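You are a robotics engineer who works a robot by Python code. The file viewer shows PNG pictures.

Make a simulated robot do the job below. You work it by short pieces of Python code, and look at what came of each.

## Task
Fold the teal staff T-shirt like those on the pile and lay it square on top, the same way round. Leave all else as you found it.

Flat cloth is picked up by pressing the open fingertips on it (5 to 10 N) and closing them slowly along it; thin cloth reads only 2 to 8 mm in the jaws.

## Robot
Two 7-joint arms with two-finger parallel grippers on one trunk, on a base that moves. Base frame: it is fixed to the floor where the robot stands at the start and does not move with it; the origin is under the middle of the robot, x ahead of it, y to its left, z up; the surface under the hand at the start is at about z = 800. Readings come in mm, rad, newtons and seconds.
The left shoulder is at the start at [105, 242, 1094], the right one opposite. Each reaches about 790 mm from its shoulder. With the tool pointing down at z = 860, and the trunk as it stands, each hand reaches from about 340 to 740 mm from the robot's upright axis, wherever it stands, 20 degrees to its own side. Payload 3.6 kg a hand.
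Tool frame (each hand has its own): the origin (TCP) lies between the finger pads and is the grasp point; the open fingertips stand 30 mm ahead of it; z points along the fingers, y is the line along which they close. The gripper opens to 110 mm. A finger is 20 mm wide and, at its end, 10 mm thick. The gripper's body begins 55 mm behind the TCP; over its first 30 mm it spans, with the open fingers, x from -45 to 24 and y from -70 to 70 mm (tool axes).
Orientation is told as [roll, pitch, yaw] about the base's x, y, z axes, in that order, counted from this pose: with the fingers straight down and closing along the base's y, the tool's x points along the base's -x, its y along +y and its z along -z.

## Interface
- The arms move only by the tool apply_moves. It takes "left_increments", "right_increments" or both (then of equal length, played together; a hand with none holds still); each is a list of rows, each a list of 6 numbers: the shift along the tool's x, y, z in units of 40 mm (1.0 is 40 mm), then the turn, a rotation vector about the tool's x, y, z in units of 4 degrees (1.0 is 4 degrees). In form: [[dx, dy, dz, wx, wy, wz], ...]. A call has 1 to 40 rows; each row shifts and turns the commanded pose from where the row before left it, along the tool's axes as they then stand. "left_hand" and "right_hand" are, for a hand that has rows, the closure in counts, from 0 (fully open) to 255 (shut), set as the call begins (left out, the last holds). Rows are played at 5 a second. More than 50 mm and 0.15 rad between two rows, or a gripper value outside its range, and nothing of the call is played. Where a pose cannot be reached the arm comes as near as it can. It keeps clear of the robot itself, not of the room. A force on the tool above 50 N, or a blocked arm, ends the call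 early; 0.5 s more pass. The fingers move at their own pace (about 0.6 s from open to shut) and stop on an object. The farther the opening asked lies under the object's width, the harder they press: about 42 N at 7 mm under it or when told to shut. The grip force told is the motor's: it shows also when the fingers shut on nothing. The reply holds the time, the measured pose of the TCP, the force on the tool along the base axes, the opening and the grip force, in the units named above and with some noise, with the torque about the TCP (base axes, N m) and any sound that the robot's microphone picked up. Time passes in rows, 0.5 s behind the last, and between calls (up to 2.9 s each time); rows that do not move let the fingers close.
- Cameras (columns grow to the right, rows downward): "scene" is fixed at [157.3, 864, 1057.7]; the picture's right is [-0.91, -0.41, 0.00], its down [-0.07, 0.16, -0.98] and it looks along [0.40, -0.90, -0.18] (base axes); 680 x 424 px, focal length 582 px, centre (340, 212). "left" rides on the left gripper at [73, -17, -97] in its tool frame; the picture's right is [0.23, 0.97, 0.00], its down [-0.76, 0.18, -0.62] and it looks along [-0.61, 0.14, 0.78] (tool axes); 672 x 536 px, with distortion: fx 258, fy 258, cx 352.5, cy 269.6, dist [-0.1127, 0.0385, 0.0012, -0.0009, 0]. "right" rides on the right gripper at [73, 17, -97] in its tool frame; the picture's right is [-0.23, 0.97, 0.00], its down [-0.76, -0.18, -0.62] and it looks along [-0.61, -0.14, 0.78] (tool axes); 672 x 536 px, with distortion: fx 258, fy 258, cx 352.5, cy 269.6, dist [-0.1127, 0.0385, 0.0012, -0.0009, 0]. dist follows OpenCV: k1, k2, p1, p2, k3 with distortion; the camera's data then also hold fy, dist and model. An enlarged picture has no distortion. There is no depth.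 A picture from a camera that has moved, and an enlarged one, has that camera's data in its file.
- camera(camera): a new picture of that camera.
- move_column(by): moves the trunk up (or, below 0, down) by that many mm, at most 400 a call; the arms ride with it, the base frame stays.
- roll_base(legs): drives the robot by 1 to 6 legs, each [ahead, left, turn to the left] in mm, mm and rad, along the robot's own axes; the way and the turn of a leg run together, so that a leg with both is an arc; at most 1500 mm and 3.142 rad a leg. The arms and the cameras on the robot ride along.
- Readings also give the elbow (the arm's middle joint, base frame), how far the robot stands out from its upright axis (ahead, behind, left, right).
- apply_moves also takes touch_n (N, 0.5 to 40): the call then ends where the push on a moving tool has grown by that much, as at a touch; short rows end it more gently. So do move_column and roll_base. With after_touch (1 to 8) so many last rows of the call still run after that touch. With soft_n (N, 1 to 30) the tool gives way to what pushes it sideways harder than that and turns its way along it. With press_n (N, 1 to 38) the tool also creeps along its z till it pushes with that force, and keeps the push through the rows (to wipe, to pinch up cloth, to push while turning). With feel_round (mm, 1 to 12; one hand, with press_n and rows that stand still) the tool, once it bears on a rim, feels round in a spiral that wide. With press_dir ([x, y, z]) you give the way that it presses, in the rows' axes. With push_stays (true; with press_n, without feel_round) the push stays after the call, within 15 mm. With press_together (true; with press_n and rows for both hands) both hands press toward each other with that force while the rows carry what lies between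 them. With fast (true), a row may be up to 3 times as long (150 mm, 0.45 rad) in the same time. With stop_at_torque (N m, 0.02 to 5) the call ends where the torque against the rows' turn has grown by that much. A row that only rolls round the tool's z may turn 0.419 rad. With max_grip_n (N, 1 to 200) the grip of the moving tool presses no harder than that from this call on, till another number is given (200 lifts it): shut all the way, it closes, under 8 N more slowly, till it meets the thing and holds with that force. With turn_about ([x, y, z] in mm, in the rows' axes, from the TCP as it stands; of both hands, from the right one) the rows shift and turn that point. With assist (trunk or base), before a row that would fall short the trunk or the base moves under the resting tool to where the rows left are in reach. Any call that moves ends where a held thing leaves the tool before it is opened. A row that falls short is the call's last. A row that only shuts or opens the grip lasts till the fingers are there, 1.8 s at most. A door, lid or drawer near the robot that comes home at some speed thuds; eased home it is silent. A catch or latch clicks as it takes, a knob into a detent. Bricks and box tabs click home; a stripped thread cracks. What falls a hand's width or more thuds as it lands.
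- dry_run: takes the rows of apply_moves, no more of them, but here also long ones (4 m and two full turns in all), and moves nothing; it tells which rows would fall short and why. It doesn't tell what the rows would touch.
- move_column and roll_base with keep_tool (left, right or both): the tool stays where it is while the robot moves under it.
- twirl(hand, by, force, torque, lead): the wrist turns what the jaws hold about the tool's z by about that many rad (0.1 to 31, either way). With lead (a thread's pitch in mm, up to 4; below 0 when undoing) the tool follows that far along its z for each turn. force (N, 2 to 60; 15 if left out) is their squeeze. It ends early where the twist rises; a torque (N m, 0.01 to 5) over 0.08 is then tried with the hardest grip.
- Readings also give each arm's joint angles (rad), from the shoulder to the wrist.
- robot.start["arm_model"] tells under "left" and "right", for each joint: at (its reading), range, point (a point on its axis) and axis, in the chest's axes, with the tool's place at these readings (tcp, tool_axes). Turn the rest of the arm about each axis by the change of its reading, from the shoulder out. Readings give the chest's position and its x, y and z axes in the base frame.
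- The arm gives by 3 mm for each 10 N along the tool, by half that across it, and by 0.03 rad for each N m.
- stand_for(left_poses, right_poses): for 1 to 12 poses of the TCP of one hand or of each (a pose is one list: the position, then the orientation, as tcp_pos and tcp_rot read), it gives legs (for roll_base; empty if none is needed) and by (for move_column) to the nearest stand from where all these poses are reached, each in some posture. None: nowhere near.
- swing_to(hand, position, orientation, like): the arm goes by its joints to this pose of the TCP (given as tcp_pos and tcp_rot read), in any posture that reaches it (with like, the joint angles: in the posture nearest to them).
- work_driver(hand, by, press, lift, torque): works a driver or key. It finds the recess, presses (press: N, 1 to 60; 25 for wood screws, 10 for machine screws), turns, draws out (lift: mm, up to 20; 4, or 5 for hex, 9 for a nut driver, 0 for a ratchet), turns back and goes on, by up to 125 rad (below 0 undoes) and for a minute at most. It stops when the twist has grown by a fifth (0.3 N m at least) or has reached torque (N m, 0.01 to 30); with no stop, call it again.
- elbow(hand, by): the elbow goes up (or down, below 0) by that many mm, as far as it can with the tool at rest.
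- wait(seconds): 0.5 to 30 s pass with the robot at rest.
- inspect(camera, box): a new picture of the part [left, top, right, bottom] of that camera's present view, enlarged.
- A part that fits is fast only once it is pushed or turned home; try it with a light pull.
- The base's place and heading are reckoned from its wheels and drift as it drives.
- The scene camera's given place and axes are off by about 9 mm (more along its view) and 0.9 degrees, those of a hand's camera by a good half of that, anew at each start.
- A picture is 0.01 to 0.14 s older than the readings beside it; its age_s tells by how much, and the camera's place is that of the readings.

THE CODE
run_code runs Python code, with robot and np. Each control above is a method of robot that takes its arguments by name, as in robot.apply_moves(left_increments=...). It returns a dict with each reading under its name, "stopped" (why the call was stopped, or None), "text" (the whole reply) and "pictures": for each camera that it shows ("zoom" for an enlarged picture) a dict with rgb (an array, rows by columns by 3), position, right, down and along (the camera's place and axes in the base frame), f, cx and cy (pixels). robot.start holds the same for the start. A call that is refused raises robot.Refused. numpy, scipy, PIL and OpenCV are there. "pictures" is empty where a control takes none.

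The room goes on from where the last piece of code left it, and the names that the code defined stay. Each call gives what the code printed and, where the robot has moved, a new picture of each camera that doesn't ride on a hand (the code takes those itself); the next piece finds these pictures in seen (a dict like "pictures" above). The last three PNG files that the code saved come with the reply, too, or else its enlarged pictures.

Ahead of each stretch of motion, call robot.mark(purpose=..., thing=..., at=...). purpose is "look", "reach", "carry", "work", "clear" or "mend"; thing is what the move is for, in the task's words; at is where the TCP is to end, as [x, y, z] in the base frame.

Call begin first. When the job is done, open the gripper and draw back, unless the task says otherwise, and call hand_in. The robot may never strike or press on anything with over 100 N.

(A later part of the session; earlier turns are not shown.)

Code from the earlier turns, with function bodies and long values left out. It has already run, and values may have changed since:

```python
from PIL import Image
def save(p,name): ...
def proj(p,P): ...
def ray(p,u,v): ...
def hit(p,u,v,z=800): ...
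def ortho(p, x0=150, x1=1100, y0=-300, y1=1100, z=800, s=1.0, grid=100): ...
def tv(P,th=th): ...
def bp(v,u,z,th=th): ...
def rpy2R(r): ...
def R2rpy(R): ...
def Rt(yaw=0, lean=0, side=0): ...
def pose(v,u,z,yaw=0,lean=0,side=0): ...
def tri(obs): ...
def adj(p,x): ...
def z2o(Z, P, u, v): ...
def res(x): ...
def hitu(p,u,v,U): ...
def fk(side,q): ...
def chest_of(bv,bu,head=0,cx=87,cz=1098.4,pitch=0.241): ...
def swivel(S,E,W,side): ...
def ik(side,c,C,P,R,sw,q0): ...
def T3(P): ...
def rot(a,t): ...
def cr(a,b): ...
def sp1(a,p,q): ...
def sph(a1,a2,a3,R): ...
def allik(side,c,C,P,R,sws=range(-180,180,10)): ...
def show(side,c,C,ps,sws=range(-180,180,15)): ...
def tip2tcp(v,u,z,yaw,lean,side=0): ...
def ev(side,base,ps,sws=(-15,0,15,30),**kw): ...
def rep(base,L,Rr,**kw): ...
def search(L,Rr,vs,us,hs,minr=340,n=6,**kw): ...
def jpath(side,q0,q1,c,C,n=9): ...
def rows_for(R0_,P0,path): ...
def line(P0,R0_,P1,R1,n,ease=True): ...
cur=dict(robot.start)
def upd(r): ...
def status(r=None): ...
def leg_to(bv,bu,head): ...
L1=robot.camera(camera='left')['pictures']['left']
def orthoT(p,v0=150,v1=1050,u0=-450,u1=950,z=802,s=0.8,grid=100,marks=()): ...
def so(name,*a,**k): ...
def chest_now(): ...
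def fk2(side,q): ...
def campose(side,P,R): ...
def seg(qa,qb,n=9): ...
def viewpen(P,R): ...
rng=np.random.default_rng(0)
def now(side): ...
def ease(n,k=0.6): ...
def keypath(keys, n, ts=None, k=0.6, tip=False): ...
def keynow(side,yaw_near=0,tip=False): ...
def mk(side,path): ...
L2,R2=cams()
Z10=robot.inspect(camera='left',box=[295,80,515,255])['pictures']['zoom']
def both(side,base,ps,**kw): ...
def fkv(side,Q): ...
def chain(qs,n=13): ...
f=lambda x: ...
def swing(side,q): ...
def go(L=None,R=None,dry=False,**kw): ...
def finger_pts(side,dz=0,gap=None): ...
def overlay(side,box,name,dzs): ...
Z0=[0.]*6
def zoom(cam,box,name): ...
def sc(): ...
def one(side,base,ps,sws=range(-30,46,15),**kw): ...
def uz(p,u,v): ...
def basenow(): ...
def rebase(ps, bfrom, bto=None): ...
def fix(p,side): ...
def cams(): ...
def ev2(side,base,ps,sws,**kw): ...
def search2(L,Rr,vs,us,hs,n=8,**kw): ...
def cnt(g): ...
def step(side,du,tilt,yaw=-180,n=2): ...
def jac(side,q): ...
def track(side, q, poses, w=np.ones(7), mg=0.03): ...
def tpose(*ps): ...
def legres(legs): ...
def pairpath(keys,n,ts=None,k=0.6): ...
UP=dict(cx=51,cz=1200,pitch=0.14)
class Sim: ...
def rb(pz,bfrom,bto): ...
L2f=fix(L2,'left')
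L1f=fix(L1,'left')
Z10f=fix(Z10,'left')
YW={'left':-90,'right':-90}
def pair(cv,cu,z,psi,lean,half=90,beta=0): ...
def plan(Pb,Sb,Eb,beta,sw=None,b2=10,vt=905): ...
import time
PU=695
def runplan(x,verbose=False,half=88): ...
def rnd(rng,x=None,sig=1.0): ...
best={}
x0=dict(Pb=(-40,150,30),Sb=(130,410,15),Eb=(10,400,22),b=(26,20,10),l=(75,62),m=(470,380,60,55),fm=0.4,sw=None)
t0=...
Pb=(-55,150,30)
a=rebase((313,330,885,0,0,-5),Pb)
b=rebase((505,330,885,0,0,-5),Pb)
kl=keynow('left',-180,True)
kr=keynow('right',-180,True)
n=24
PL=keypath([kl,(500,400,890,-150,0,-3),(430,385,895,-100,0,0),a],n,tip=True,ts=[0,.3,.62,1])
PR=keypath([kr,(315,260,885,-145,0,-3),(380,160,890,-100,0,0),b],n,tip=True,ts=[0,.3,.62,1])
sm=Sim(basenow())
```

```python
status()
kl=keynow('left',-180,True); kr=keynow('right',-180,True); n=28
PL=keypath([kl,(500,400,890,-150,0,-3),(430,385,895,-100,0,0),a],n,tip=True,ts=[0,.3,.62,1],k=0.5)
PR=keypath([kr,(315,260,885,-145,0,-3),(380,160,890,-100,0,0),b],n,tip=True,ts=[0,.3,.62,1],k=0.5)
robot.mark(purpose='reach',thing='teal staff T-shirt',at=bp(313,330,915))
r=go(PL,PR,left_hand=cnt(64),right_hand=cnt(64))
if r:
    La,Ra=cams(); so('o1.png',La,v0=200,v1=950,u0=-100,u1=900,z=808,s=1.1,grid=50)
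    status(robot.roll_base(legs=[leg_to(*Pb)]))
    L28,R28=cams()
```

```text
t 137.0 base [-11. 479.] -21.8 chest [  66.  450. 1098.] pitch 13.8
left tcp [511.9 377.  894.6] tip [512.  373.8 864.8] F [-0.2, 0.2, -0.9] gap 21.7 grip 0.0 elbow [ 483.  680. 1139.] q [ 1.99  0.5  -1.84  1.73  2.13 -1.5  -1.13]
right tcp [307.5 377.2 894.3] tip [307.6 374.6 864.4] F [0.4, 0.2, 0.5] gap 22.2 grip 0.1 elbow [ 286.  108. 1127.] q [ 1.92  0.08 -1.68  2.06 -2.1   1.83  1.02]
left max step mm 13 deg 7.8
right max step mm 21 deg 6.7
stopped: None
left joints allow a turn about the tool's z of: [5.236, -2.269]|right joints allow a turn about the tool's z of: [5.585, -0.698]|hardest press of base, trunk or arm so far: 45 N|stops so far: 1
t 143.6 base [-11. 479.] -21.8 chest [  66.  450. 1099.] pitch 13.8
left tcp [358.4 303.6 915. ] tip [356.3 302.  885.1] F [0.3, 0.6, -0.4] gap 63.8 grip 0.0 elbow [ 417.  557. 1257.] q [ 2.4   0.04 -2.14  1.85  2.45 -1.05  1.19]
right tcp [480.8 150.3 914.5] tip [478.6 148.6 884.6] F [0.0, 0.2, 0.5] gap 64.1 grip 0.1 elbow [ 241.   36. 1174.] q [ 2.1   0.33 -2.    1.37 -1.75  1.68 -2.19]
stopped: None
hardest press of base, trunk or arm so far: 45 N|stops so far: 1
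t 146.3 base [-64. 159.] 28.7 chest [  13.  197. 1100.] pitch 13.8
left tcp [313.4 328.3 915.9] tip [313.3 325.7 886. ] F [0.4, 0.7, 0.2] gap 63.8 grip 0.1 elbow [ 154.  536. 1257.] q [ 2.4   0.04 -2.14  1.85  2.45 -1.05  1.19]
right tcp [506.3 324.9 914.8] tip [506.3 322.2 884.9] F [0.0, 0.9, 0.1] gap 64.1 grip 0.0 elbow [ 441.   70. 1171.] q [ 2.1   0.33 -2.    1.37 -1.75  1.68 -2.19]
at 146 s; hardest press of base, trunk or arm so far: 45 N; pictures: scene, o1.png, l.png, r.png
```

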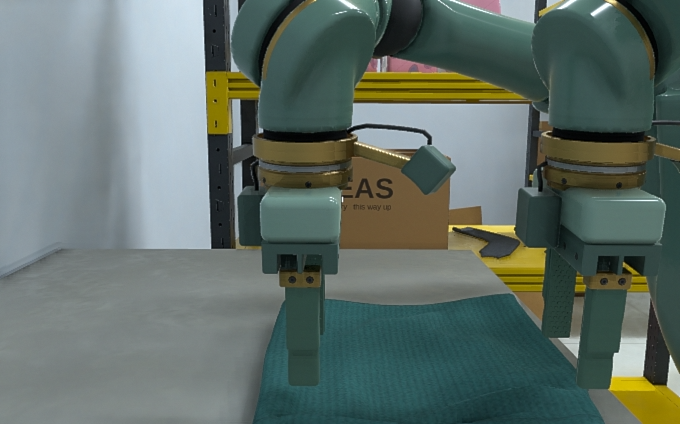

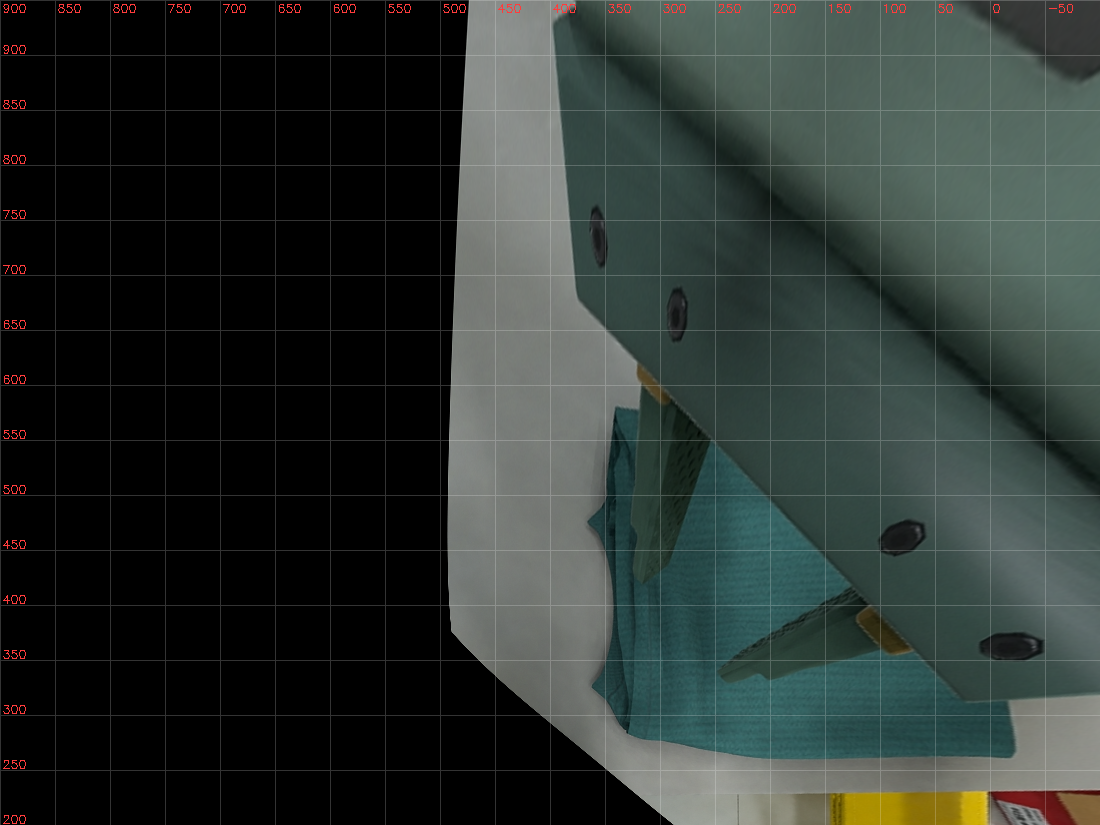

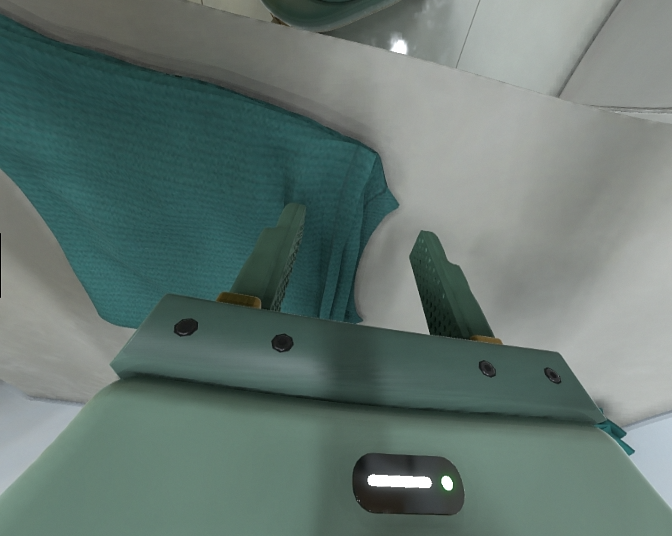

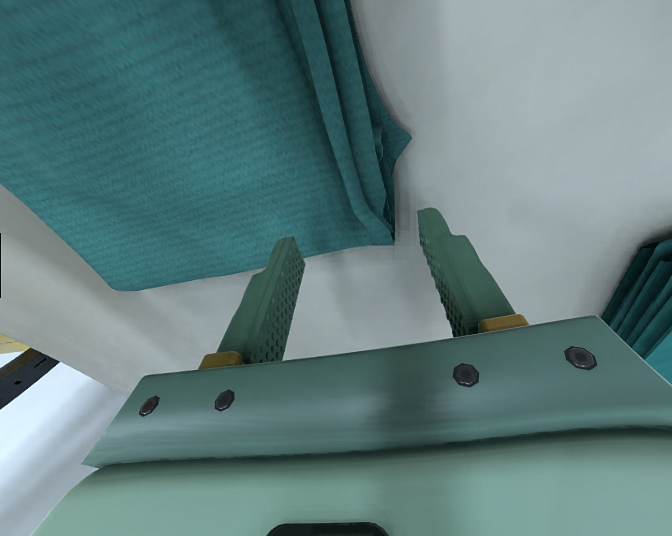

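```python
Za=fix(zoom('left',[270,110,450,290],'z.png'),'left'); Zb=fix(zoom('right',[290,90,470,270],'z2.png'),'right')
ia=orthoT(Za,v0=260,v1=400,u0=260,u1=400,z=804,s=4,grid=20); ib=orthoT(Zb,v0=440,v1=580,u0=260,u1=400,z=804,s=4,grid=20)
Image.fromarray(np.hstack([ia,ib])).save('o1.png')
print('collar tips',tv(hit(L28,399,206,802)),tv(hit(R28,412,138,802)),'pile corner',tv(hit(R28,641,247,803)),'pile side',tv(hit(R28,601,317,803)),'table edge',tv(hit(L28,324,32,800)),tv(hit(L28,600,107,800)))
print('fold end',[T3(hit(R28,114,291,z)) for z in (810,820,830)],[T3(hit(L28,103,320,z)) for z in (810,820,830)])
X,e=tri([(R28,114,291),(L28,103,320)]); print(T3(X),e)
```

```text
collar tips [325.89 357.83] [478.43 363.49] pile corner [614.94 563.64] pile side [717.73 563.87] table edge [220.88 276.22] [220.14 472.1 ]
fold end [array([566., -38., 810.]), array([559., -19., 820.]), array([552.,   1., 830.])] [array([586.,  -7., 810.]), array([570.,   9., 820.]), array([553.,  25., 830.])]
[540.  35. 842.] [4.975895913176574, 4.97589591317651]
at 146 s; hardest press of base, trunk or arm so far: 45 N; pictures: z.png, z2.png, o1.png
```

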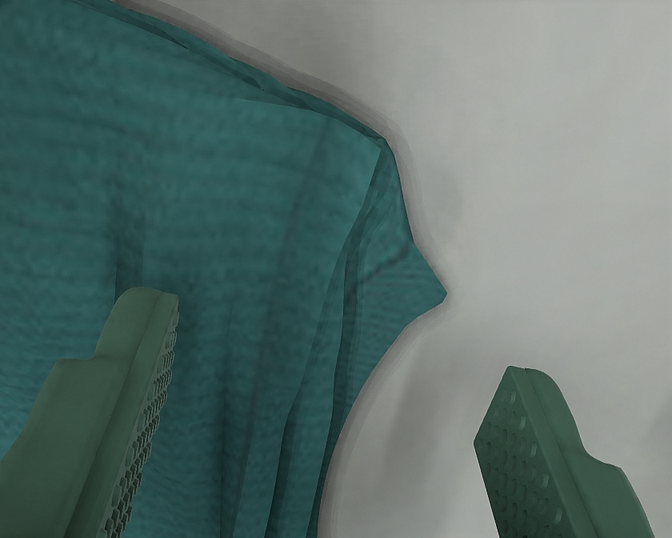

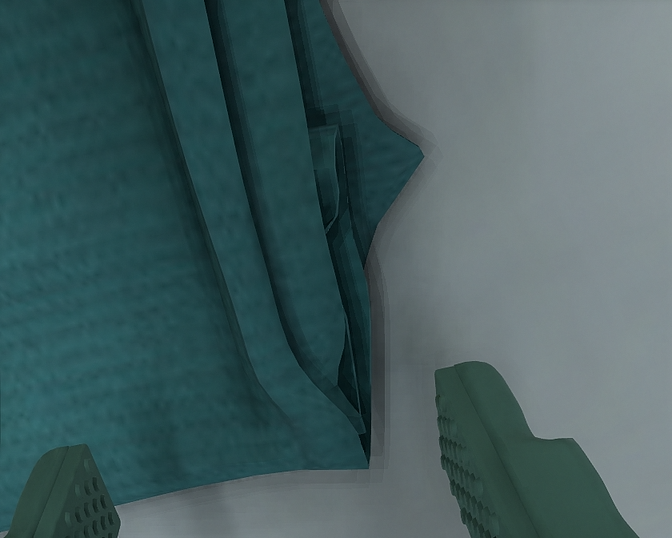

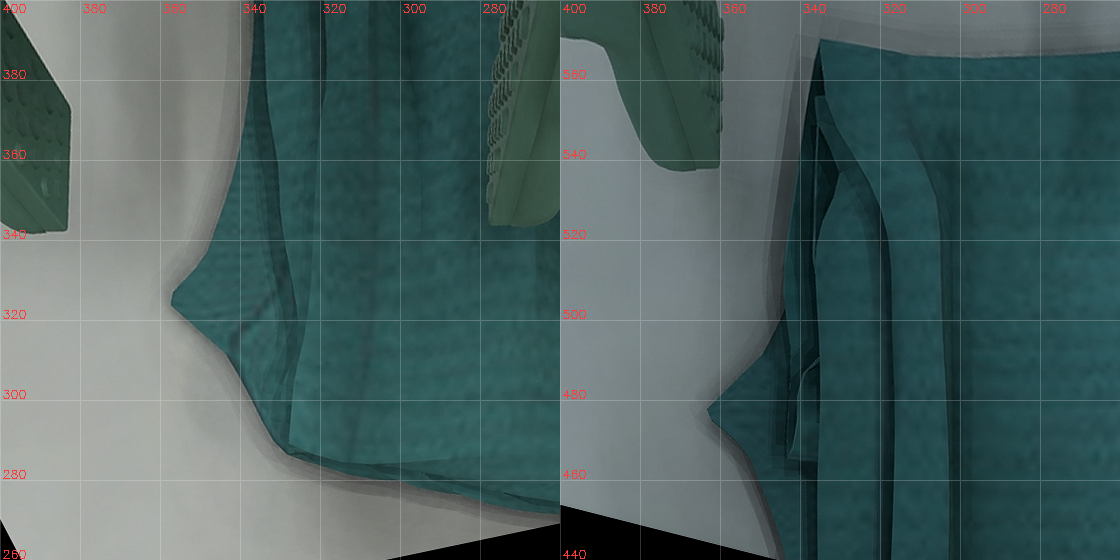

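```python
robot.mark(purpose='reach',thing='teal staff T-shirt',at=bp(310,328,834))
kl=keynow('left',0,True); kr=keynow('right',0,True)
r=go(keypath([kl,(310,325,840,0,0,-6.5),(310,325,812,0,0,-6.8)],6,tip=True),keypath([kr,(500,322,840,0,0,-6.5),(500,322,812,0,0,-6.8)],6,tip=True))
def offs(yaw=0):
    for s_ in ('left','right'):
        M=np.array(cur[s_+'_moment']); F=np.array(cur[s_+'_contact_force']); R=now(s_)[1]; Mt=R.T@M; Ft=R.T@F
        print(s_,'push %.1f N at tool y = %.0f mm'%(F[2],(1000*Mt[0]+30*Ft[1])/Ft[2]), np.round(keynow(s_,yaw,True),1),'gap',cur[s_+'_finger_gap'])
if r:
    upd(robot.apply_moves(left_increments=[Z0]*6,right_increments=[Z0]*6,press_n=8)); offs()
    zoom('left',[220,110,500,320],'z.png'); zoom('right',[220,110,500,320],'z2.png')
```

```text
left max step mm 16 deg 0.8
right max step mm 16 deg 0.6
stopped: None
left joints allow a turn about the tool's z of: [4.712, -2.269]|right joints allow a turn about the tool's z of: [5.585, -0.873]|hardest press of base, trunk or arm so far: 45 N|stops so far: 1
t 147.8 base [-64. 159.] 28.7 chest [  13.  197. 1100.] pitch 13.8
left tcp [310.8 328.1 841.7] tip [310.9 324.5 811.9] F [-0.1, 0.2, 0.1] gap 63.8 grip 0.0 elbow [ 179.  535. 1212.] q [ 2.26 -0.01 -2.24  1.86  2.23 -0.86  1.24]
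right tcp [500.6 324.4 840.9] tip [500.5 320.9 811.1] F [-0.5, 0.0, -0.7] gap 64.1 grip 0.2 elbow [ 445.   83. 1129.] q [ 1.96  0.3  -2.04  1.35 -1.79  1.57 -2.13]
left push 7.3 N at tool y = 13 mm [311.1 324.9 805.2  -0.1   0.2  -6.9] gap 63.6
right push 7.2 N at tool y = 21 mm [501.  318.8 805.5  -0.3  -0.1  -6.7] gap 64.0
at 149 s; hardest press of base, trunk or arm so far: 45 N; pictures: scene, z.png, z2.png
```

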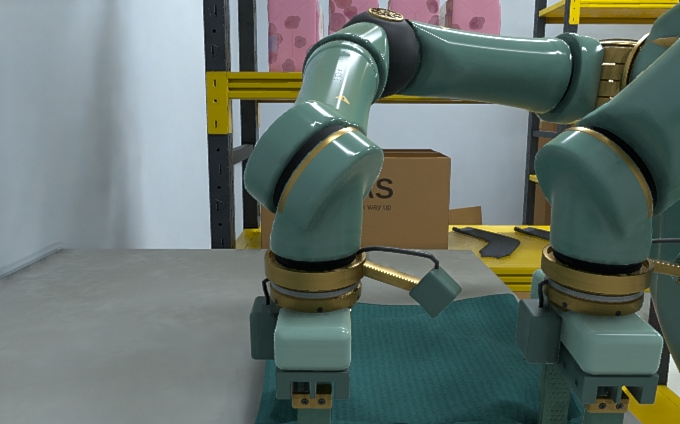

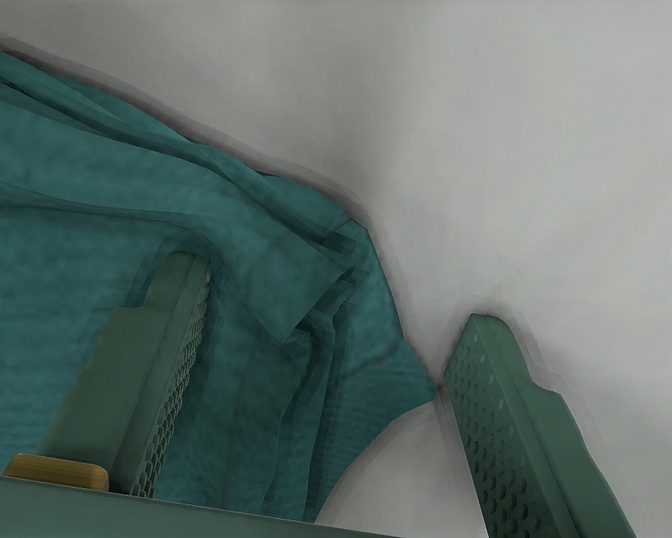

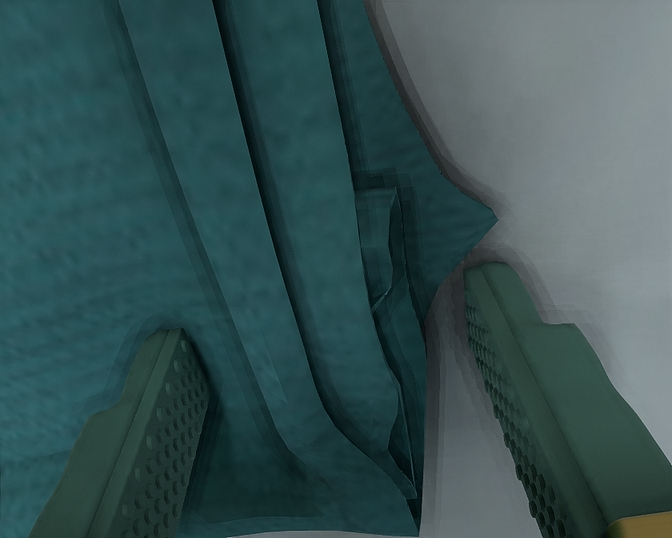

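```python
robot.mark(purpose='work',thing='teal staff T-shirt',at=bp(310,310,833))
for g,d,t in ((50,-7,-8.4),(37,-6.5,-10.9),(25,-6,-14.6)):
    upd(robot.apply_moves(left_increments=step('left',d,t,0)+[Z0],right_increments=step('right',d,t,0)+[Z0],left_hand=cnt(g),right_hand=cnt(g),press_n=8)); offs()
zoom('left',[220,110,500,320],'z.png'); zoom('right',[220,110,500,320],'z2.png');
```

```text
left push 6.6 N at tool y = 6 mm [310.6 318.2 804.3  -0.1   0.1  -8. ] gap 49.9
right push 7.9 N at tool y = 15 mm [500.6 313.  806.   -0.3   0.1  -8.3] gap 49.4
left push 8.9 N at tool y = 15 mm [310.6 311.7 805.9  -0.1   0.1 -10.8] gap 36.8
right push 8.4 N at tool y = 16 mm [499.5 306.3 806.4  -0.1   0.1 -10.9] gap 37.2
left push 8.1 N at tool y = 18 mm [309.7 308.2 805.1  -0.1   0.2 -14.7] gap 24.5
right push 6.6 N at tool y = 16 mm [500.3 303.2 804.9  -0.2   0.2 -14.5] gap 24.3
at 154 s; hardest press of base, trunk or arm so far: 45 N; pictures: scene, z.png, z2.png
```

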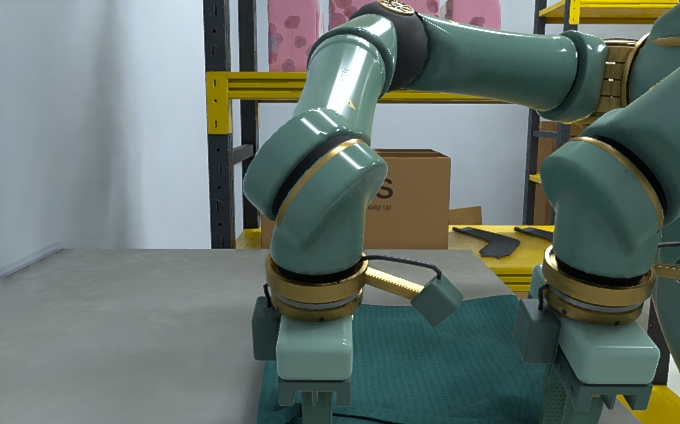

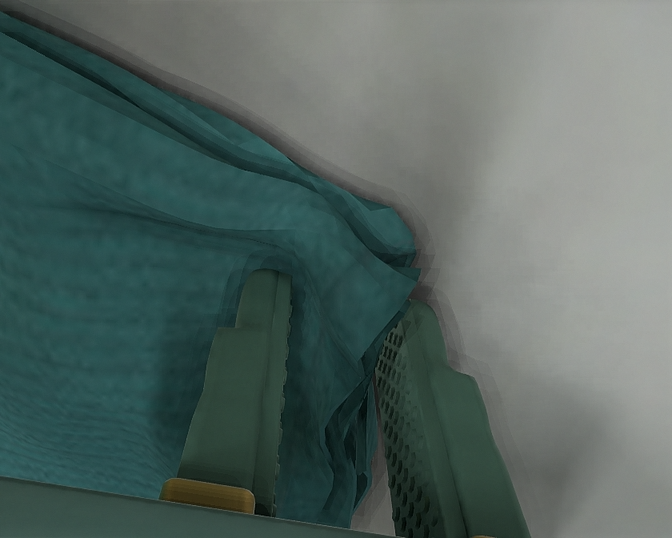

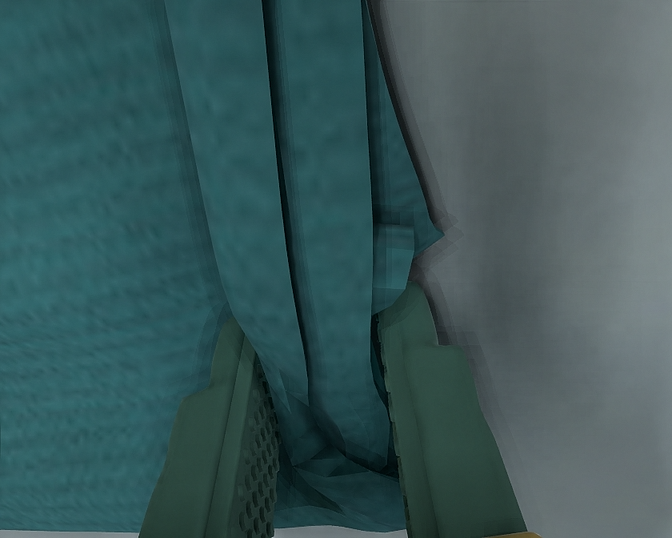

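```python
upd(robot.apply_moves(left_increments=step('left',-6,-18,0)+[Z0]*5,right_increments=step('right',-6,-18,0)+[Z0]*5,left_hand=255,right_hand=255,press_n=6,max_grip_n=200)); offs(); status()
zoom('left',[220,110,500,320],'z.png'); zoom('right',[220,110,500,320],'z2.png');
```

```text
left push 5.8 N at tool y = -6 mm [309.9 300.3 806.2   0.3   0.5 -18.2] gap 8.3
right push 5.1 N at tool y = -3 mm [501.3 296.  805.3  -0.5   0.1 -18.3] gap 7.9
t 155.8 base [-64. 159.] 28.7 chest [  12.  197. 1099.] pitch 13.7
left tcp [309.6 309.6 834.7] tip [309.9 300.3 806.2] F [1.3, 1.5, 5.8] gap 8.3 grip 12.7 elbow [ 175.  565. 1180.] q [ 2.15  0.09 -2.19  1.86  2.2  -0.77  1.14]
right tcp [501.3 305.4 833.8] tip [501.3 296.  805.3] F [-1.6, 0.0, 5.1] gap 7.9 grip 33.7 elbow [ 434.  107. 1130.] q [ 1.98  0.2  -2.15  1.26 -1.79  1.73 -2.23]
at 156 s; hardest press of base, trunk or arm so far: 45 N; pictures: scene, z.png, z2.png
```

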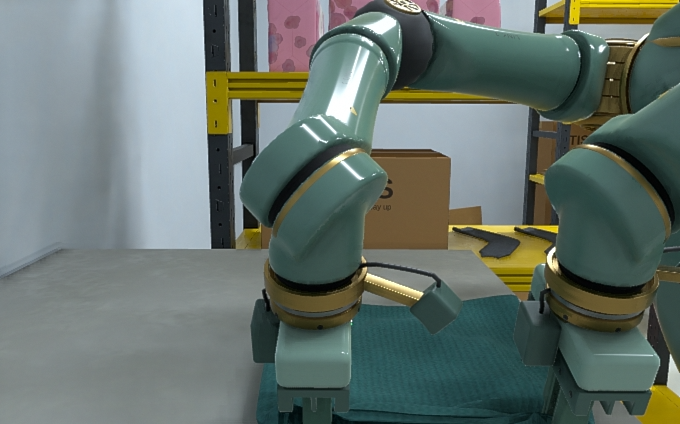

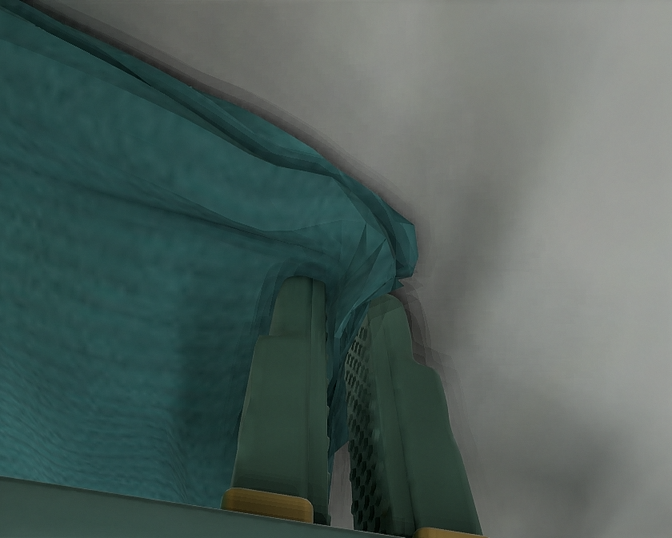

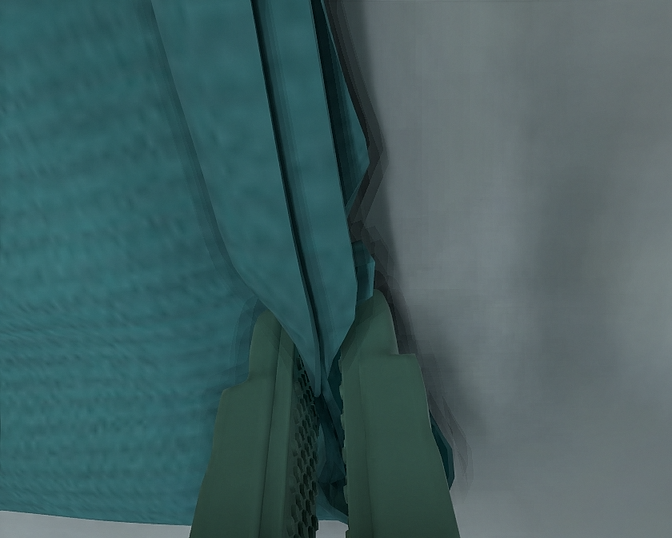

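```python
robot.mark(purpose='carry',thing='teal staff T-shirt',at=bp(310,310,935))
status(robot.move_column(by=100)); print(cur['stands out'],cur['trunk travel left (down, up)'])
L29,R29=cams(); zoom('scene',[230,250,680,424],'z.png');
```

```text
stopped: None
hardest press of base, trunk or arm so far: 45 N|stops so far: 1
t 157.7 base [-64. 159.] 28.7 chest [ -18.  180. 1198.] pitch 8.0
left tcp [310.5 308.5 931.4] tip [310.6 299.1 902.9] F [0.1, -0.6, 0.0] gap 6.6 grip 5.7 elbow [ 137.  582. 1208.] q [ 1.78  0.2  -1.92  1.72  2.1  -1.14  1.22]
right tcp [501.2 304.3 930.2] tip [501.2 294.7 901.8] F [-0.2, 0.2, -0.7] gap 7.9 grip 33.3 elbow [ 392.  119. 1221.] q [ 1.85  0.1  -2.22  1.01 -1.7   1.72 -2.39]
[642.0, 324.0, 339.0, 329.0] [-312.0, 451.0]
at 159 s; hardest press of base, trunk or arm so far: 45 N; pictures: scene, l.png, r.png, z.png
```

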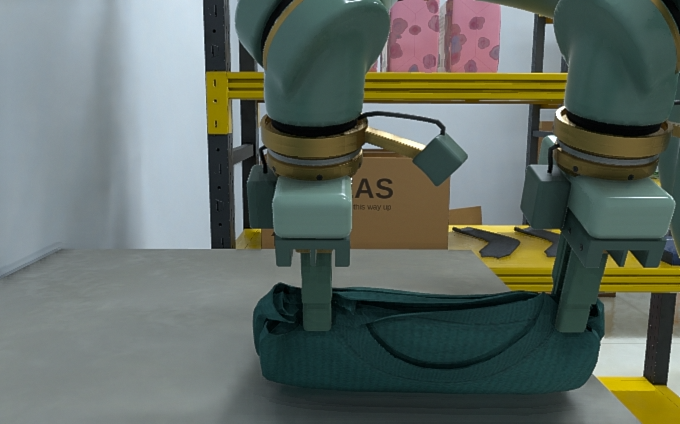

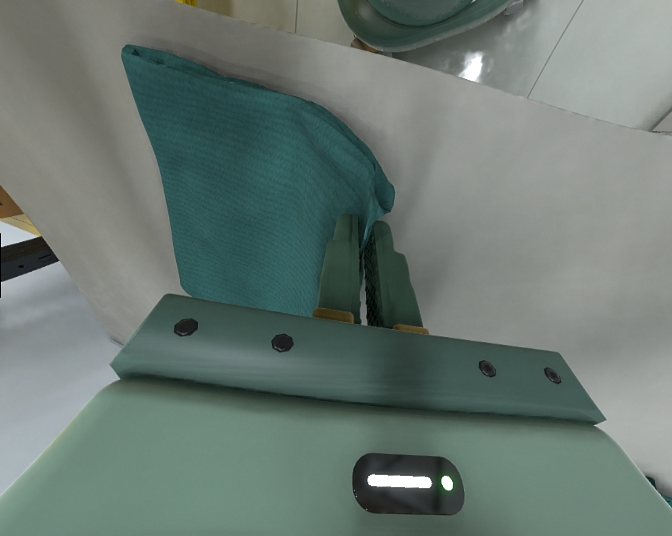

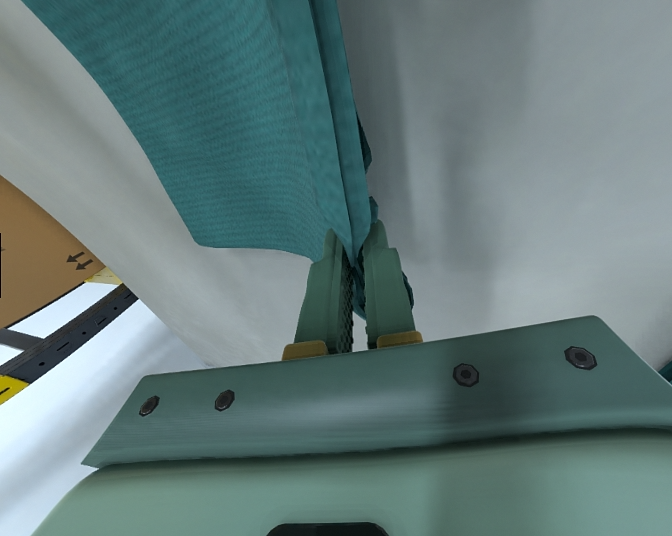

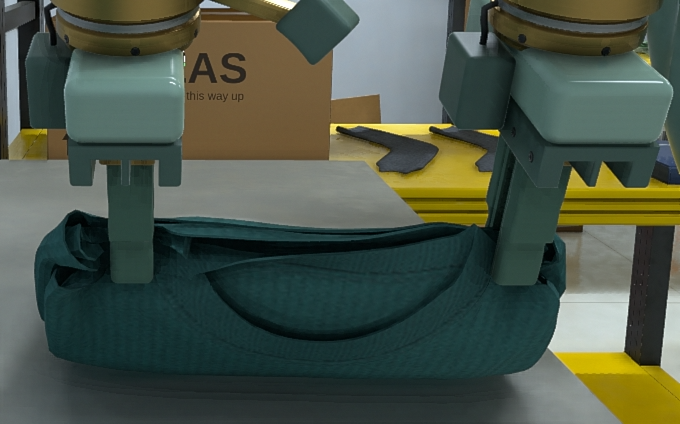

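```python
status(robot.apply_moves(left_increments=[Z0]*2,right_increments=[Z0]*2,left_hand=255,right_hand=255))
zoom('scene',[245,270,385,360],'z.png'); zoom('scene',[500,270,640,360],'z2.png');
```

```text
stopped: None
left joints allow a turn about the tool's z of: [4.538, -2.443]|right joints allow a turn about the tool's z of: [5.411, -0.524]|hardest press of base, trunk or arm so far: 45 N|stops so far: 1
t 161.9 base [-64. 159.] 28.7 chest [ -19.  179. 1198.] pitch 7.9
left tcp [309.7 310.  932.3] tip [309.7 300.7 903.8] F [0.7, -0.4, -0.3] gap 6.6 grip 5.4 elbow [ 137.  582. 1208.] q [ 1.78  0.21 -1.92  1.72  2.1  -1.14  1.22]
right tcp [500.9 304.8 931.9] tip [500.9 295.4 903.4] F [-1.1, -0.4, -0.1] gap 7.9 grip 33.8 elbow [ 392.  119. 1223.] q [ 1.85  0.1  -2.22  1.01 -1.7   1.72 -2.39]
at 162 s; hardest press of base, trunk or arm so far: 45 N; pictures: scene, z.png, z2.png
```

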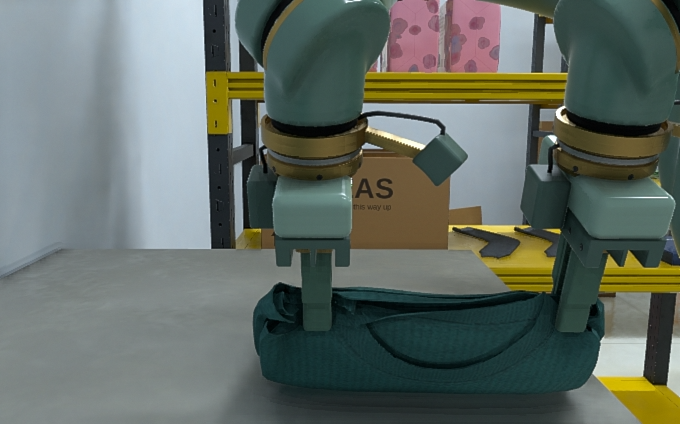

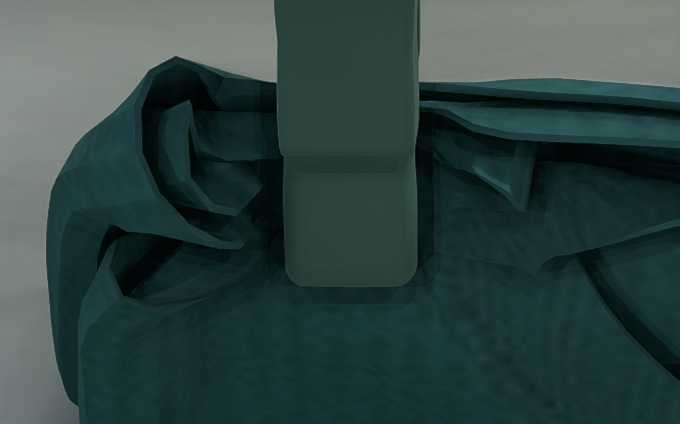

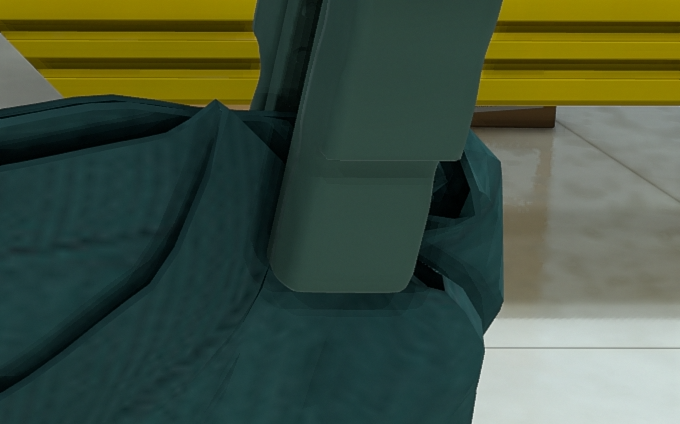

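```python
r=robot.apply_moves(left_increments=[Z0]*3,left_hand=255,max_grip_n=35); upd(r); print(cur['left_finger_gap'],cur['left_gripper_force'],cur['right_finger_gap'],cur['right_gripper_force'])
zoom('scene',[500,270,640,360],'z2.png');
```

```text
5.2 34.0 7.9 33.6
at 164 s; hardest press of base, trunk or arm so far: 45 N; pictures: scene, z2.png
```

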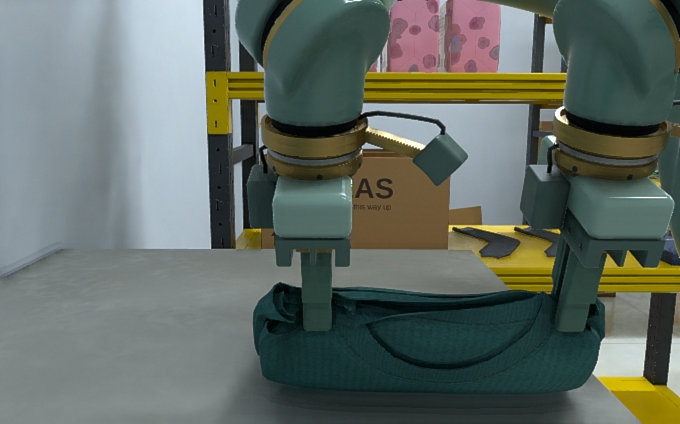

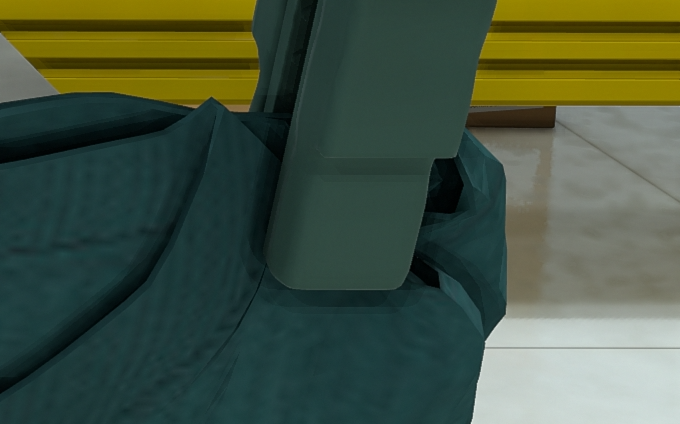

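```python
PU=696; HALF=95.5
UP=dict(cx=50.5,cz=1198,pitch=0.139); UP2=dict(cx=15,cz=1298,pitch=0.04)
kl=keynow('left',0,True); kr=keynow('right',0,True); print(np.round(kl,1),np.round(kr,1))
START=((kl[0]+kr[0])/2,(kl[1]+kr[1])/2,(kl[2]+kr[2])/2,90,-18,HALF,0)
VE=600
def segs(x):
    b1,bm,b2=x['b']; l1,lm,le=x['l']; fm=x['fm']; vt=x['vt']; m=x['m']
    top=(vt,PU,1195,0,l1,HALF,b1); t2=rb(top,x['Sb'],basenow())
    lift=[START,(m[0],m[1],1175,m[2],m[3],HALF,0),t2]
    mid=(vt-(vt-VE)*fm,PU,1160-292*fm+20,0,lm,HALF,bm); end=(VE,PU,868,0,le,HALF,b2)
    return lift,[top,(vt,PU,1160,0,l1,HALF,b1),mid],[mid,end],[end,(VE-60,PU-5,870,0,le-15,HALF,b2),(VE-85,PU-25,915,0,le-30,HALF,b2)]
def runplan(x,verbose=False):
    sm=Sim(basenow(),UP); logs=[]; lift,l1,l2,rel=segs(x); s=1e9
    def ph(n):
        logs.extend(sm.log)
        if verbose: sm.rep(n)
        sm.log=[]
    if x['hi']:
        ps={k:sm.pose(k) for k in sm.q}; sm.kw=UP2; sm.arms({k:[(P+[0,0,100],R)] for k,(P,R) in ps.items()}); lift[0]=(*START[:2],START[2]+100,*START[3:])
    sm.arms(pairpath(lift,10)); ph('lift'); sm.ride(x['Sb']) if x['sw'] is None else setattr(sm,'base',x['Sb'])
    if x['sw'] is not None:
        try: sm.elbow('left',x['sw'])
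        except Exception: return -999
    sm.arms(pairpath(l1,4)); ph('lay1')
    if x['keep']: sm.keep(x['Eb'],3); ph('keep')
    sm.arms(pairpath(l2,4)); ph('lay2'); sm.arms(pairpath(rel,2)); ph('release')
    for k,E,mg,err,q in logs:
        s=min(s,(mg-0.08)*200,30-err*10,(E[2]-910) if E[0]>140 else 1e9,(810-E[1]) if k=='left' else 1e9,(q[3]-0.35)*150)
    for key in (l1[0],l2[0],l2[1]):
        P,R=pair(*key)['left']; s=min(s,(850-tv(P+R@np.array([73,-17,-97.]))[1])*1.5)
    return s
BND={'Sb':[(80,135),(370,560),(0,24)],'Eb':[(-80,130),(300,560),(0,35)],'b':[(8,28),(8,24),(8,15)],'l':[(62,90),(50,80),(45,55)],'m':[(400,560),(280,480),(35,80),(30,75)]}
def rnd(x,sig):
    y=dict(x)
    for k,bb in BND.items(): y[k]=tuple(float(np.clip(x[k][i]+rng.normal()*sig*(b-a)*(rng.random()<0.3),a,b)) for i,(a,b) in enumerate(bb))
    y['fm']=float(np.clip(x['fm']+rng.normal()*sig*0.3,0.25,0.7)); return y
def opt(x,T):
    sx=runplan(x); t0=time.time()
    while time.time()-t0<T:
        y=rnd(x,rng.choice([0.05,0.2])); sy=runplan(y)
        if sy>=sx: x,sx=y,sy
    print(round(sx,1),{k:(np.round(v,2).tolist() if isinstance(v,tuple) else v) for k,v in x.items()}); return x
xa=opt(dict(Sb=(125,400,14),Eb=(25,365,21),b=(24,22,14),l=(75,61,50),m=(488,392,51,54),fm=0.46,sw=None,keep=True,hi=False,vt=905),28)
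xb=opt(dict(Sb=(132,470,10),Eb=(25,365,21),b=(15,14,14),l=(78,64,50),m=(470,360,58,54),fm=0.46,sw=-75,keep=False,hi=False,vt=905),28)
xc=opt(dict(Sb=(132,470,12),Eb=(25,365,21),b=(15,14,14),l=(78,64,50),m=(470,360,58,54),fm=0.46,sw=-75,keep=False,hi=True,vt=905),28)
```

```text
[309.9 300.1 903.5   0.    0.1 -18.1] [500.7 295.3 903.4  -0.1  -0.  -18.4]
-19.0 {'Sb': [130.87, 370.0, 17.62], 'Eb': [22.72, 346.18, 19.72], 'b': [24.92, 24.0, 13.13], 'l': [80.06, 63.72, 50.82], 'm': [486.87, 442.01, 51.0, 63.24], 'fm': 0.4356202073171912, 'sw': None, 'keep': True, 'hi': False, 'vt': 905}
-17.0 {'Sb': [80.44, 448.52, 11.93], 'Eb': [29.27, 466.64, 33.58], 'b': [17.88, 8.0, 14.02], 'l': [80.85, 79.26, 49.77], 'm': [481.73, 310.27, 75.49, 30.31], 'fm': 0.25159474130874726, 'sw': -75, 'keep': False, 'hi': False, 'vt': 905}
-264.4 {'Sb': [98.01, 473.07, 8.25], 'Eb': [50.86, 414.81, 29.01], 'b': [17.07, 12.19, 12.57], 'l': [75.95, 51.13, 51.46], 'm': [463.56, 458.18, 70.55, 30.0], 'fm': 0.27681716803412026, 'sw': -75, 'keep': False, 'hi': True, 'vt': 905}
at 164 s; hardest press of base, trunk or arm so far: 45 N; pictures: none, as the robot has not moved
```

```python
print(xa); print(xb)
print(runplan(xa,True))
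print(runplan(xb,True))
```

```text
{'Sb': (130.87311063019064, 370.0, 17.621423737605888), 'Eb': (22.71671570278978, 346.1817052757167, 19.717157605804758), 'b': (24.923149942468946, 24.0, 13.129388792350507), 'l': (80.0636511042563, 63.72311886864249, 50.82486516267246), 'm': (486.87099089944536, 442.00551560003703, 51.0, 63.239953769640906), 'fm': 0.4356202073171912, 'sw': None, 'keep': True, 'hi': False, 'vt': 905}
{'Sb': (80.44245850066935, 448.5184015418233, 11.93287734368704), 'Eb': (29.27331884360742, 466.640114949084, 33.581205065906495), 'b': (17.88123545252456, 8.0, 14.018410287181581), 'l': (80.8483588589667, 79.26417321823212, 49.76940834602074), 'm': (481.72727712225606, 310.2714034636731, 75.49128605038591, 30.309190478630892), 'fm': 0.25159474130874726, 'sw': -75, 'keep': False, 'hi': False, 'vt': 905}
lift: 
   left el u 467..602 zmin 1245 end [ 154.  551. 1245.] mg 0.29 err 0.1 q [ 1.91  0.07 -2.08  0.59  0.87 -0.66  0.07]
   right el u -82..163 zmin 1250 end [ 340.  163. 1311.] mg 0.04 err 0.2 q [ 2.17 -0.11 -2.51  0.94 -2.57  0.59  0.28]
lay1: 
   left el u 713..829 zmin 1222 end [ 350.  829. 1258.] mg 0.41 err 0.1 q [ 1.99  0.5  -2.15  1.5   0.84 -1.03  0.45]
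   right el u 296..311 zmin 1284 end [ 509.  311. 1332.] mg 0.00 err 0.1 q [ 2.25 -0.18 -2.51  1.47 -2.57  0.87  0.42]
keep: 
   left el u 689..797 zmin 1192 end [ 306.  689. 1192.] mg 0.41 err 0.1 q [ 1.75  0.03 -2.12  0.45  1.3  -0.56 -0.35]
   right el u 303..305 zmin 1257 end [ 430.  305. 1257.] mg 0.04 err 0.1 q [ 1.99 -0.16 -2.53  0.87 -2.22  0.59 -0.02]
lay2: 
   left el u 737..829 zmin 1183 end [ 217.  829. 1183.] mg 0.30 err 0.0 q [ 1.73  0.56 -2.27  1.43  0.54 -0.62  0.36]
   right el u 310..354 zmin 1206 end [ 400.  354. 1206.] mg 0.04 err 0.1 q [ 1.83 -0.35 -2.53  1.18 -2.42  1.07  0.31]
release: 
   left el u 811..825 zmin 1247 end [ 214.  811. 1292.] mg 0.04 err 0.0 q [ 2.14  0.49 -2.53  1.58  1.88 -0.72 -0.51]
   right el u 310..344 zmin 1232 end [ 424.  310. 1270.] mg 0.11 err 0.0 q [ 2.01 -0.16 -2.24  1.38 -1.79  1.12 -0.24]
-19.0
lift: 
   left el u 404..559 zmin 1224 end [ 169.  525. 1224.] mg 0.08 err 0.2 q [ 1.85 -0.02 -2.06  0.34  0.96 -0.51 -0.15]
   right el u -83..168 zmin 1245 end [ 359.  168. 1245.] mg 0.12 err 0.1 q [ 1.91 -0.07 -2.02  0.64 -2.67  0.62 -0.23]
lay1: 
   left el u 720..765 zmin 1024 end [ 352.  765. 1024.] mg 0.29 err 0.1 q [ 1.04  0.06 -0.25  1.25  0.23 -0.87 -1.11]
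   right el u 335..368 zmin 1232 end [ 462.  368. 1288.] mg 0.00 err 0.2 q [ 2.1  -0.22 -2.55  1.1  -2.68  1.02  0.35]
lay2: 
   left el u 739..763 zmin 894 end [172. 739. 894.] mg 0.47 err 0.2 q [ 0.31  0.09 -0.13  1.93  0.37 -1.46 -0.95]
   right el u 367..394 zmin 1247 end [ 458.  394. 1247.] mg 0.02 err 0.2 q [ 1.96 -0.31 -2.5   1.65 -2.68  1.2   0.55]
release: 
   left el u 639..707 zmin 893 end [255. 639. 931.] mg 0.03 err 0.0 q [ 0.53 -0.31  0.13  2.08  0.9  -2.83 -0.57]
   right el u 337..380 zmin 1268 end [ 469.  337. 1308.] mg 0.15 err 0.0 q [ 2.14 -0.1  -2.24  1.8  -1.93  1.03  0.02]
-17.0
at 164 s; hardest press of base, trunk or arm so far: 45 N; pictures: none, as the robot has not moved
```

```python
print(BND)
def runplan(x,verbose=False):
    sm=Sim(basenow(),UP); logs=[]; lift,l1,l2,rel=segs(x); s=1e9
    def ph(n):
        logs.extend(sm.log)
        if verbose: sm.rep(n)
        sm.log=[]
    sm.arms(pairpath(lift,10)); ph('lift'); sm.ride(x['Sb']) if x['sw'] is None else setattr(sm,'base',x['Sb'])
    if x['sw'] is not None:
        try: sm.elbow('left',x['sw'])
        except Exception: return -999
    sm.arms(pairpath(l1,4)); ph('lay1')
    if x['keep']: sm.keep(x['Eb'],3); ph('keep')
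    sm.arms(pairpath(l2,4)); ph('lay2'); sm.arms(pairpath(rel,2)); ph('release')
    for k,E,mg,err,q in logs:
        dt=np.hypot(max(0,225-E[0]),max(0,E[2]-800))
        s=min(s,(mg+0.05)*200,30-err*10,dt-105,(800-E[1]) if k=='left' else 1e9,(q[3]-0.3)*150)
    for key in (l1[0],l2[0],l2[1]):
        P,R=pair(*key)['left']; s=min(s,(850-tv(P+R@np.array([73,-17,-97.]))[1])*1.5)
    return s
print(runplan(xa),runplan(xb))
xa2=opt(xa,25); xb2=opt(xb,25)
runplan(xa2,True); runplan(xb2,True)
```

```text
{'Sb': [(80, 135), (370, 560), (0, 24)], 'Eb': [(-80, 130), (300, 560), (0, 35)], 'b': [(8, 28), (8, 24), (8, 15)], 'l': [(62, 90), (50, 80), (45, 55)], 'm': [(400, 560), (280, 480), (35, 80), (30, 75)]}
-29.0 -1.6849478536646103
-28.0 {'Sb': [130.32, 370.0, 17.62], 'Eb': [22.72, 346.18, 19.72], 'b': [24.92, 24.0, 13.65], 'l': [78.71, 65.99, 51.22], 'm': [486.87, 442.01, 51.0, 63.24], 'fm': 0.4198665426873538, 'sw': None, 'keep': True, 'hi': False, 'vt': 905}
8.0 {'Sb': [80.0, 425.55, 11.93], 'Eb': [-4.7, 420.66, 25.49], 'b': [16.48, 8.54, 14.17], 'l': [84.27, 80.0, 55.0], 'm': [458.75, 381.38, 61.01, 30.0], 'fm': 0.40662104992704323, 'sw': -75, 'keep': False, 'hi': False, 'vt': 905}
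lift: 
   left el u 465..602 zmin 1245 end [ 155.  548. 1245.] mg 0.29 err 0.1 q [ 1.91  0.06 -2.06  0.56  0.94 -0.65 -0.01]
   right el u -83..148 zmin 1250 end [ 359.  148. 1292.] mg 0.07 err 0.2 q [ 2.08 -0.02 -2.25  0.93 -2.62  0.67 -0.01]
lay1: 
   left el u 710..828 zmin 1224 end [ 352.  828. 1255.] mg 0.42 err 0.1 q [ 1.97  0.5  -2.15  1.49  0.79 -1.04  0.48]
   right el u 278..305 zmin 1271 end [ 515.  305. 1326.] mg 0.05 err 0.1 q [ 2.22 -0.15 -2.48  1.47 -2.65  0.93  0.4 ]
keep: 
   left el u 683..795 zmin 1187 end [ 308.  683. 1187.] mg 0.38 err 0.1 q [ 1.73  0.01 -2.13  0.41  1.24 -0.53 -0.32]
   right el u 301..305 zmin 1255 end [ 431.  305. 1255.] mg 0.04 err 0.1 q [ 1.98 -0.16 -2.53  0.87 -2.31  0.59  0.06]
lay2: 
   left el u 735..828 zmin 1183 end [ 218.  828. 1183.] mg 0.29 err 0.1 q [ 1.73  0.56 -2.27  1.43  0.53 -0.63  0.39]
   right el u 309..353 zmin 1205 end [ 401.  353. 1205.] mg 0.04 err 0.1 q [ 1.83 -0.34 -2.53  1.19 -2.44  1.08  0.32]
release: 
   left el u 811..825 zmin 1247 end [ 214.  811. 1293.] mg 0.04 err 0.0 q [ 2.14  0.49 -2.53  1.59  1.86 -0.71 -0.48]
   right el u 309..343 zmin 1232 end [ 424.  309. 1270.] mg 0.11 err 0.0 q [ 2.02 -0.16 -2.24  1.38 -1.81  1.11 -0.23]
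lift: 
   left el u 514..609 zmin 1216 end [ 159.  547. 1216.] mg 0.30 err 0.1 q [ 1.81  0.06 -1.89  0.4   0.63 -0.46 -0.04]
   right el u -37..205 zmin 1223 end [ 330.  205. 1223.] mg 0.18 err 0.1 q [ 1.85 -0.22 -2.08  0.4  -2.65  0.56 -0.18]
lay1: 
   left el u 712..772 zmin 979 end [304. 772. 979.] mg 0.34 err 0.0 q [ 0.84  0.19 -0.28  1.46  0.25 -0.85 -1.04]
   right el u 349..366 zmin 1204 end [ 455.  366. 1273.] mg 0.00 err 0.1 q [ 2.06 -0.29 -2.55  1.21 -2.8   1.2   0.42]
lay2: 
   left el u 758..771 zmin 898 end [152. 758. 898.] mg 0.59 err 0.1 q [ 0.28  0.24 -0.18  1.93  0.35 -1.28 -0.89]
   right el u 367..387 zmin 1228 end [ 450.  387. 1228.] mg 0.03 err 0.1 q [ 1.9  -0.37 -2.5   1.57 -2.76  1.3   0.53]
release: 
   left el u 666..745 zmin 894 end [232. 666. 913.] mg 0.17 err 0.0 q [ 0.47 -0.13  0.08  2.13  0.99 -2.69 -0.55]
   right el u 329..373 zmin 1251 end [ 468.  329. 1293.] mg 0.10 err 0.0 q [ 2.09 -0.14 -2.19  1.78 -2.1   1.14  0.08]
at 164 s; hardest press of base, trunk or arm so far: 45 N; pictures: none, as the robot has not moved
```

```python
X=xb2; print(START)
lift,l1,l2,rel=segs(X); print(lift)
m=(459,372,1185,62,32,HALF,0)
pp=pairpath([START,(420,300,1040,84,22,HALF,0),m],16)
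robot.mark(purpose='carry',thing='teal staff T-shirt',at=list(map(float,pp['left'][-1][0])))
r=go(pp['left'],pp['right'])
from PIL import Image
if r is not None:
    L,R=cams()
    Image.fromarray(np.hstack([L['rgb'],R['rgb']])).save('h.png')
```

```text
(np.float64(405.319064468854), np.float64(297.70608202714277), np.float64(903.4589315537796), 90, -18, 95.5, 0)
[(np.float64(405.319064468854), np.float64(297.70608202714277), np.float64(903.4589315537796), 90, -18, 95.5, 0), (458.75029004999203, 381.3841675469957, 1175, 61.00888180836387, 30.0, 95.5, 0), (np.float64(648.1409396411339), np.float64(655.4294736296579), 1195, np.float64(16.721944028835615), 84.26699583640229, 95.5, 16.484384050500573)]
left max step mm 28 deg 6.1
right max step mm 23 deg 6.1
stopped: None
left joints allow a turn about the tool's z of: [4.538, -2.618]|right joints allow a turn about the tool's z of: [4.712, -1.222]|hardest press of base, trunk or arm so far: 45 N|stops so far: 1
t 167.4 base [-64. 159.] 28.7 chest [ -19.  179. 1198.] pitch 7.9
left tcp [ 367.9  404.1 1210.9] tip [ 375.3  418.  1185.4] F [1.8, 0.4, -0.1] gap 4.9 grip 33.1 elbow [ 104.  509. 1389.] q [ 2.41  0.05 -1.85  1.5   2.42 -1.98  0.98]
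right tcp [ 535.8  312.6 1211.3] tip [ 543.4  326.8 1186. ] F [-1.5, -0.1, -0.6] gap 7.4 grip 30.8 elbow [ 397.  -50. 1324.] q [ 2.24  0.62 -1.8   1.49 -1.69  1.35 -1.67]
at 168 s; hardest press of base, trunk or arm so far: 45 N; pictures: scene, l.png, r.png, h.png
```

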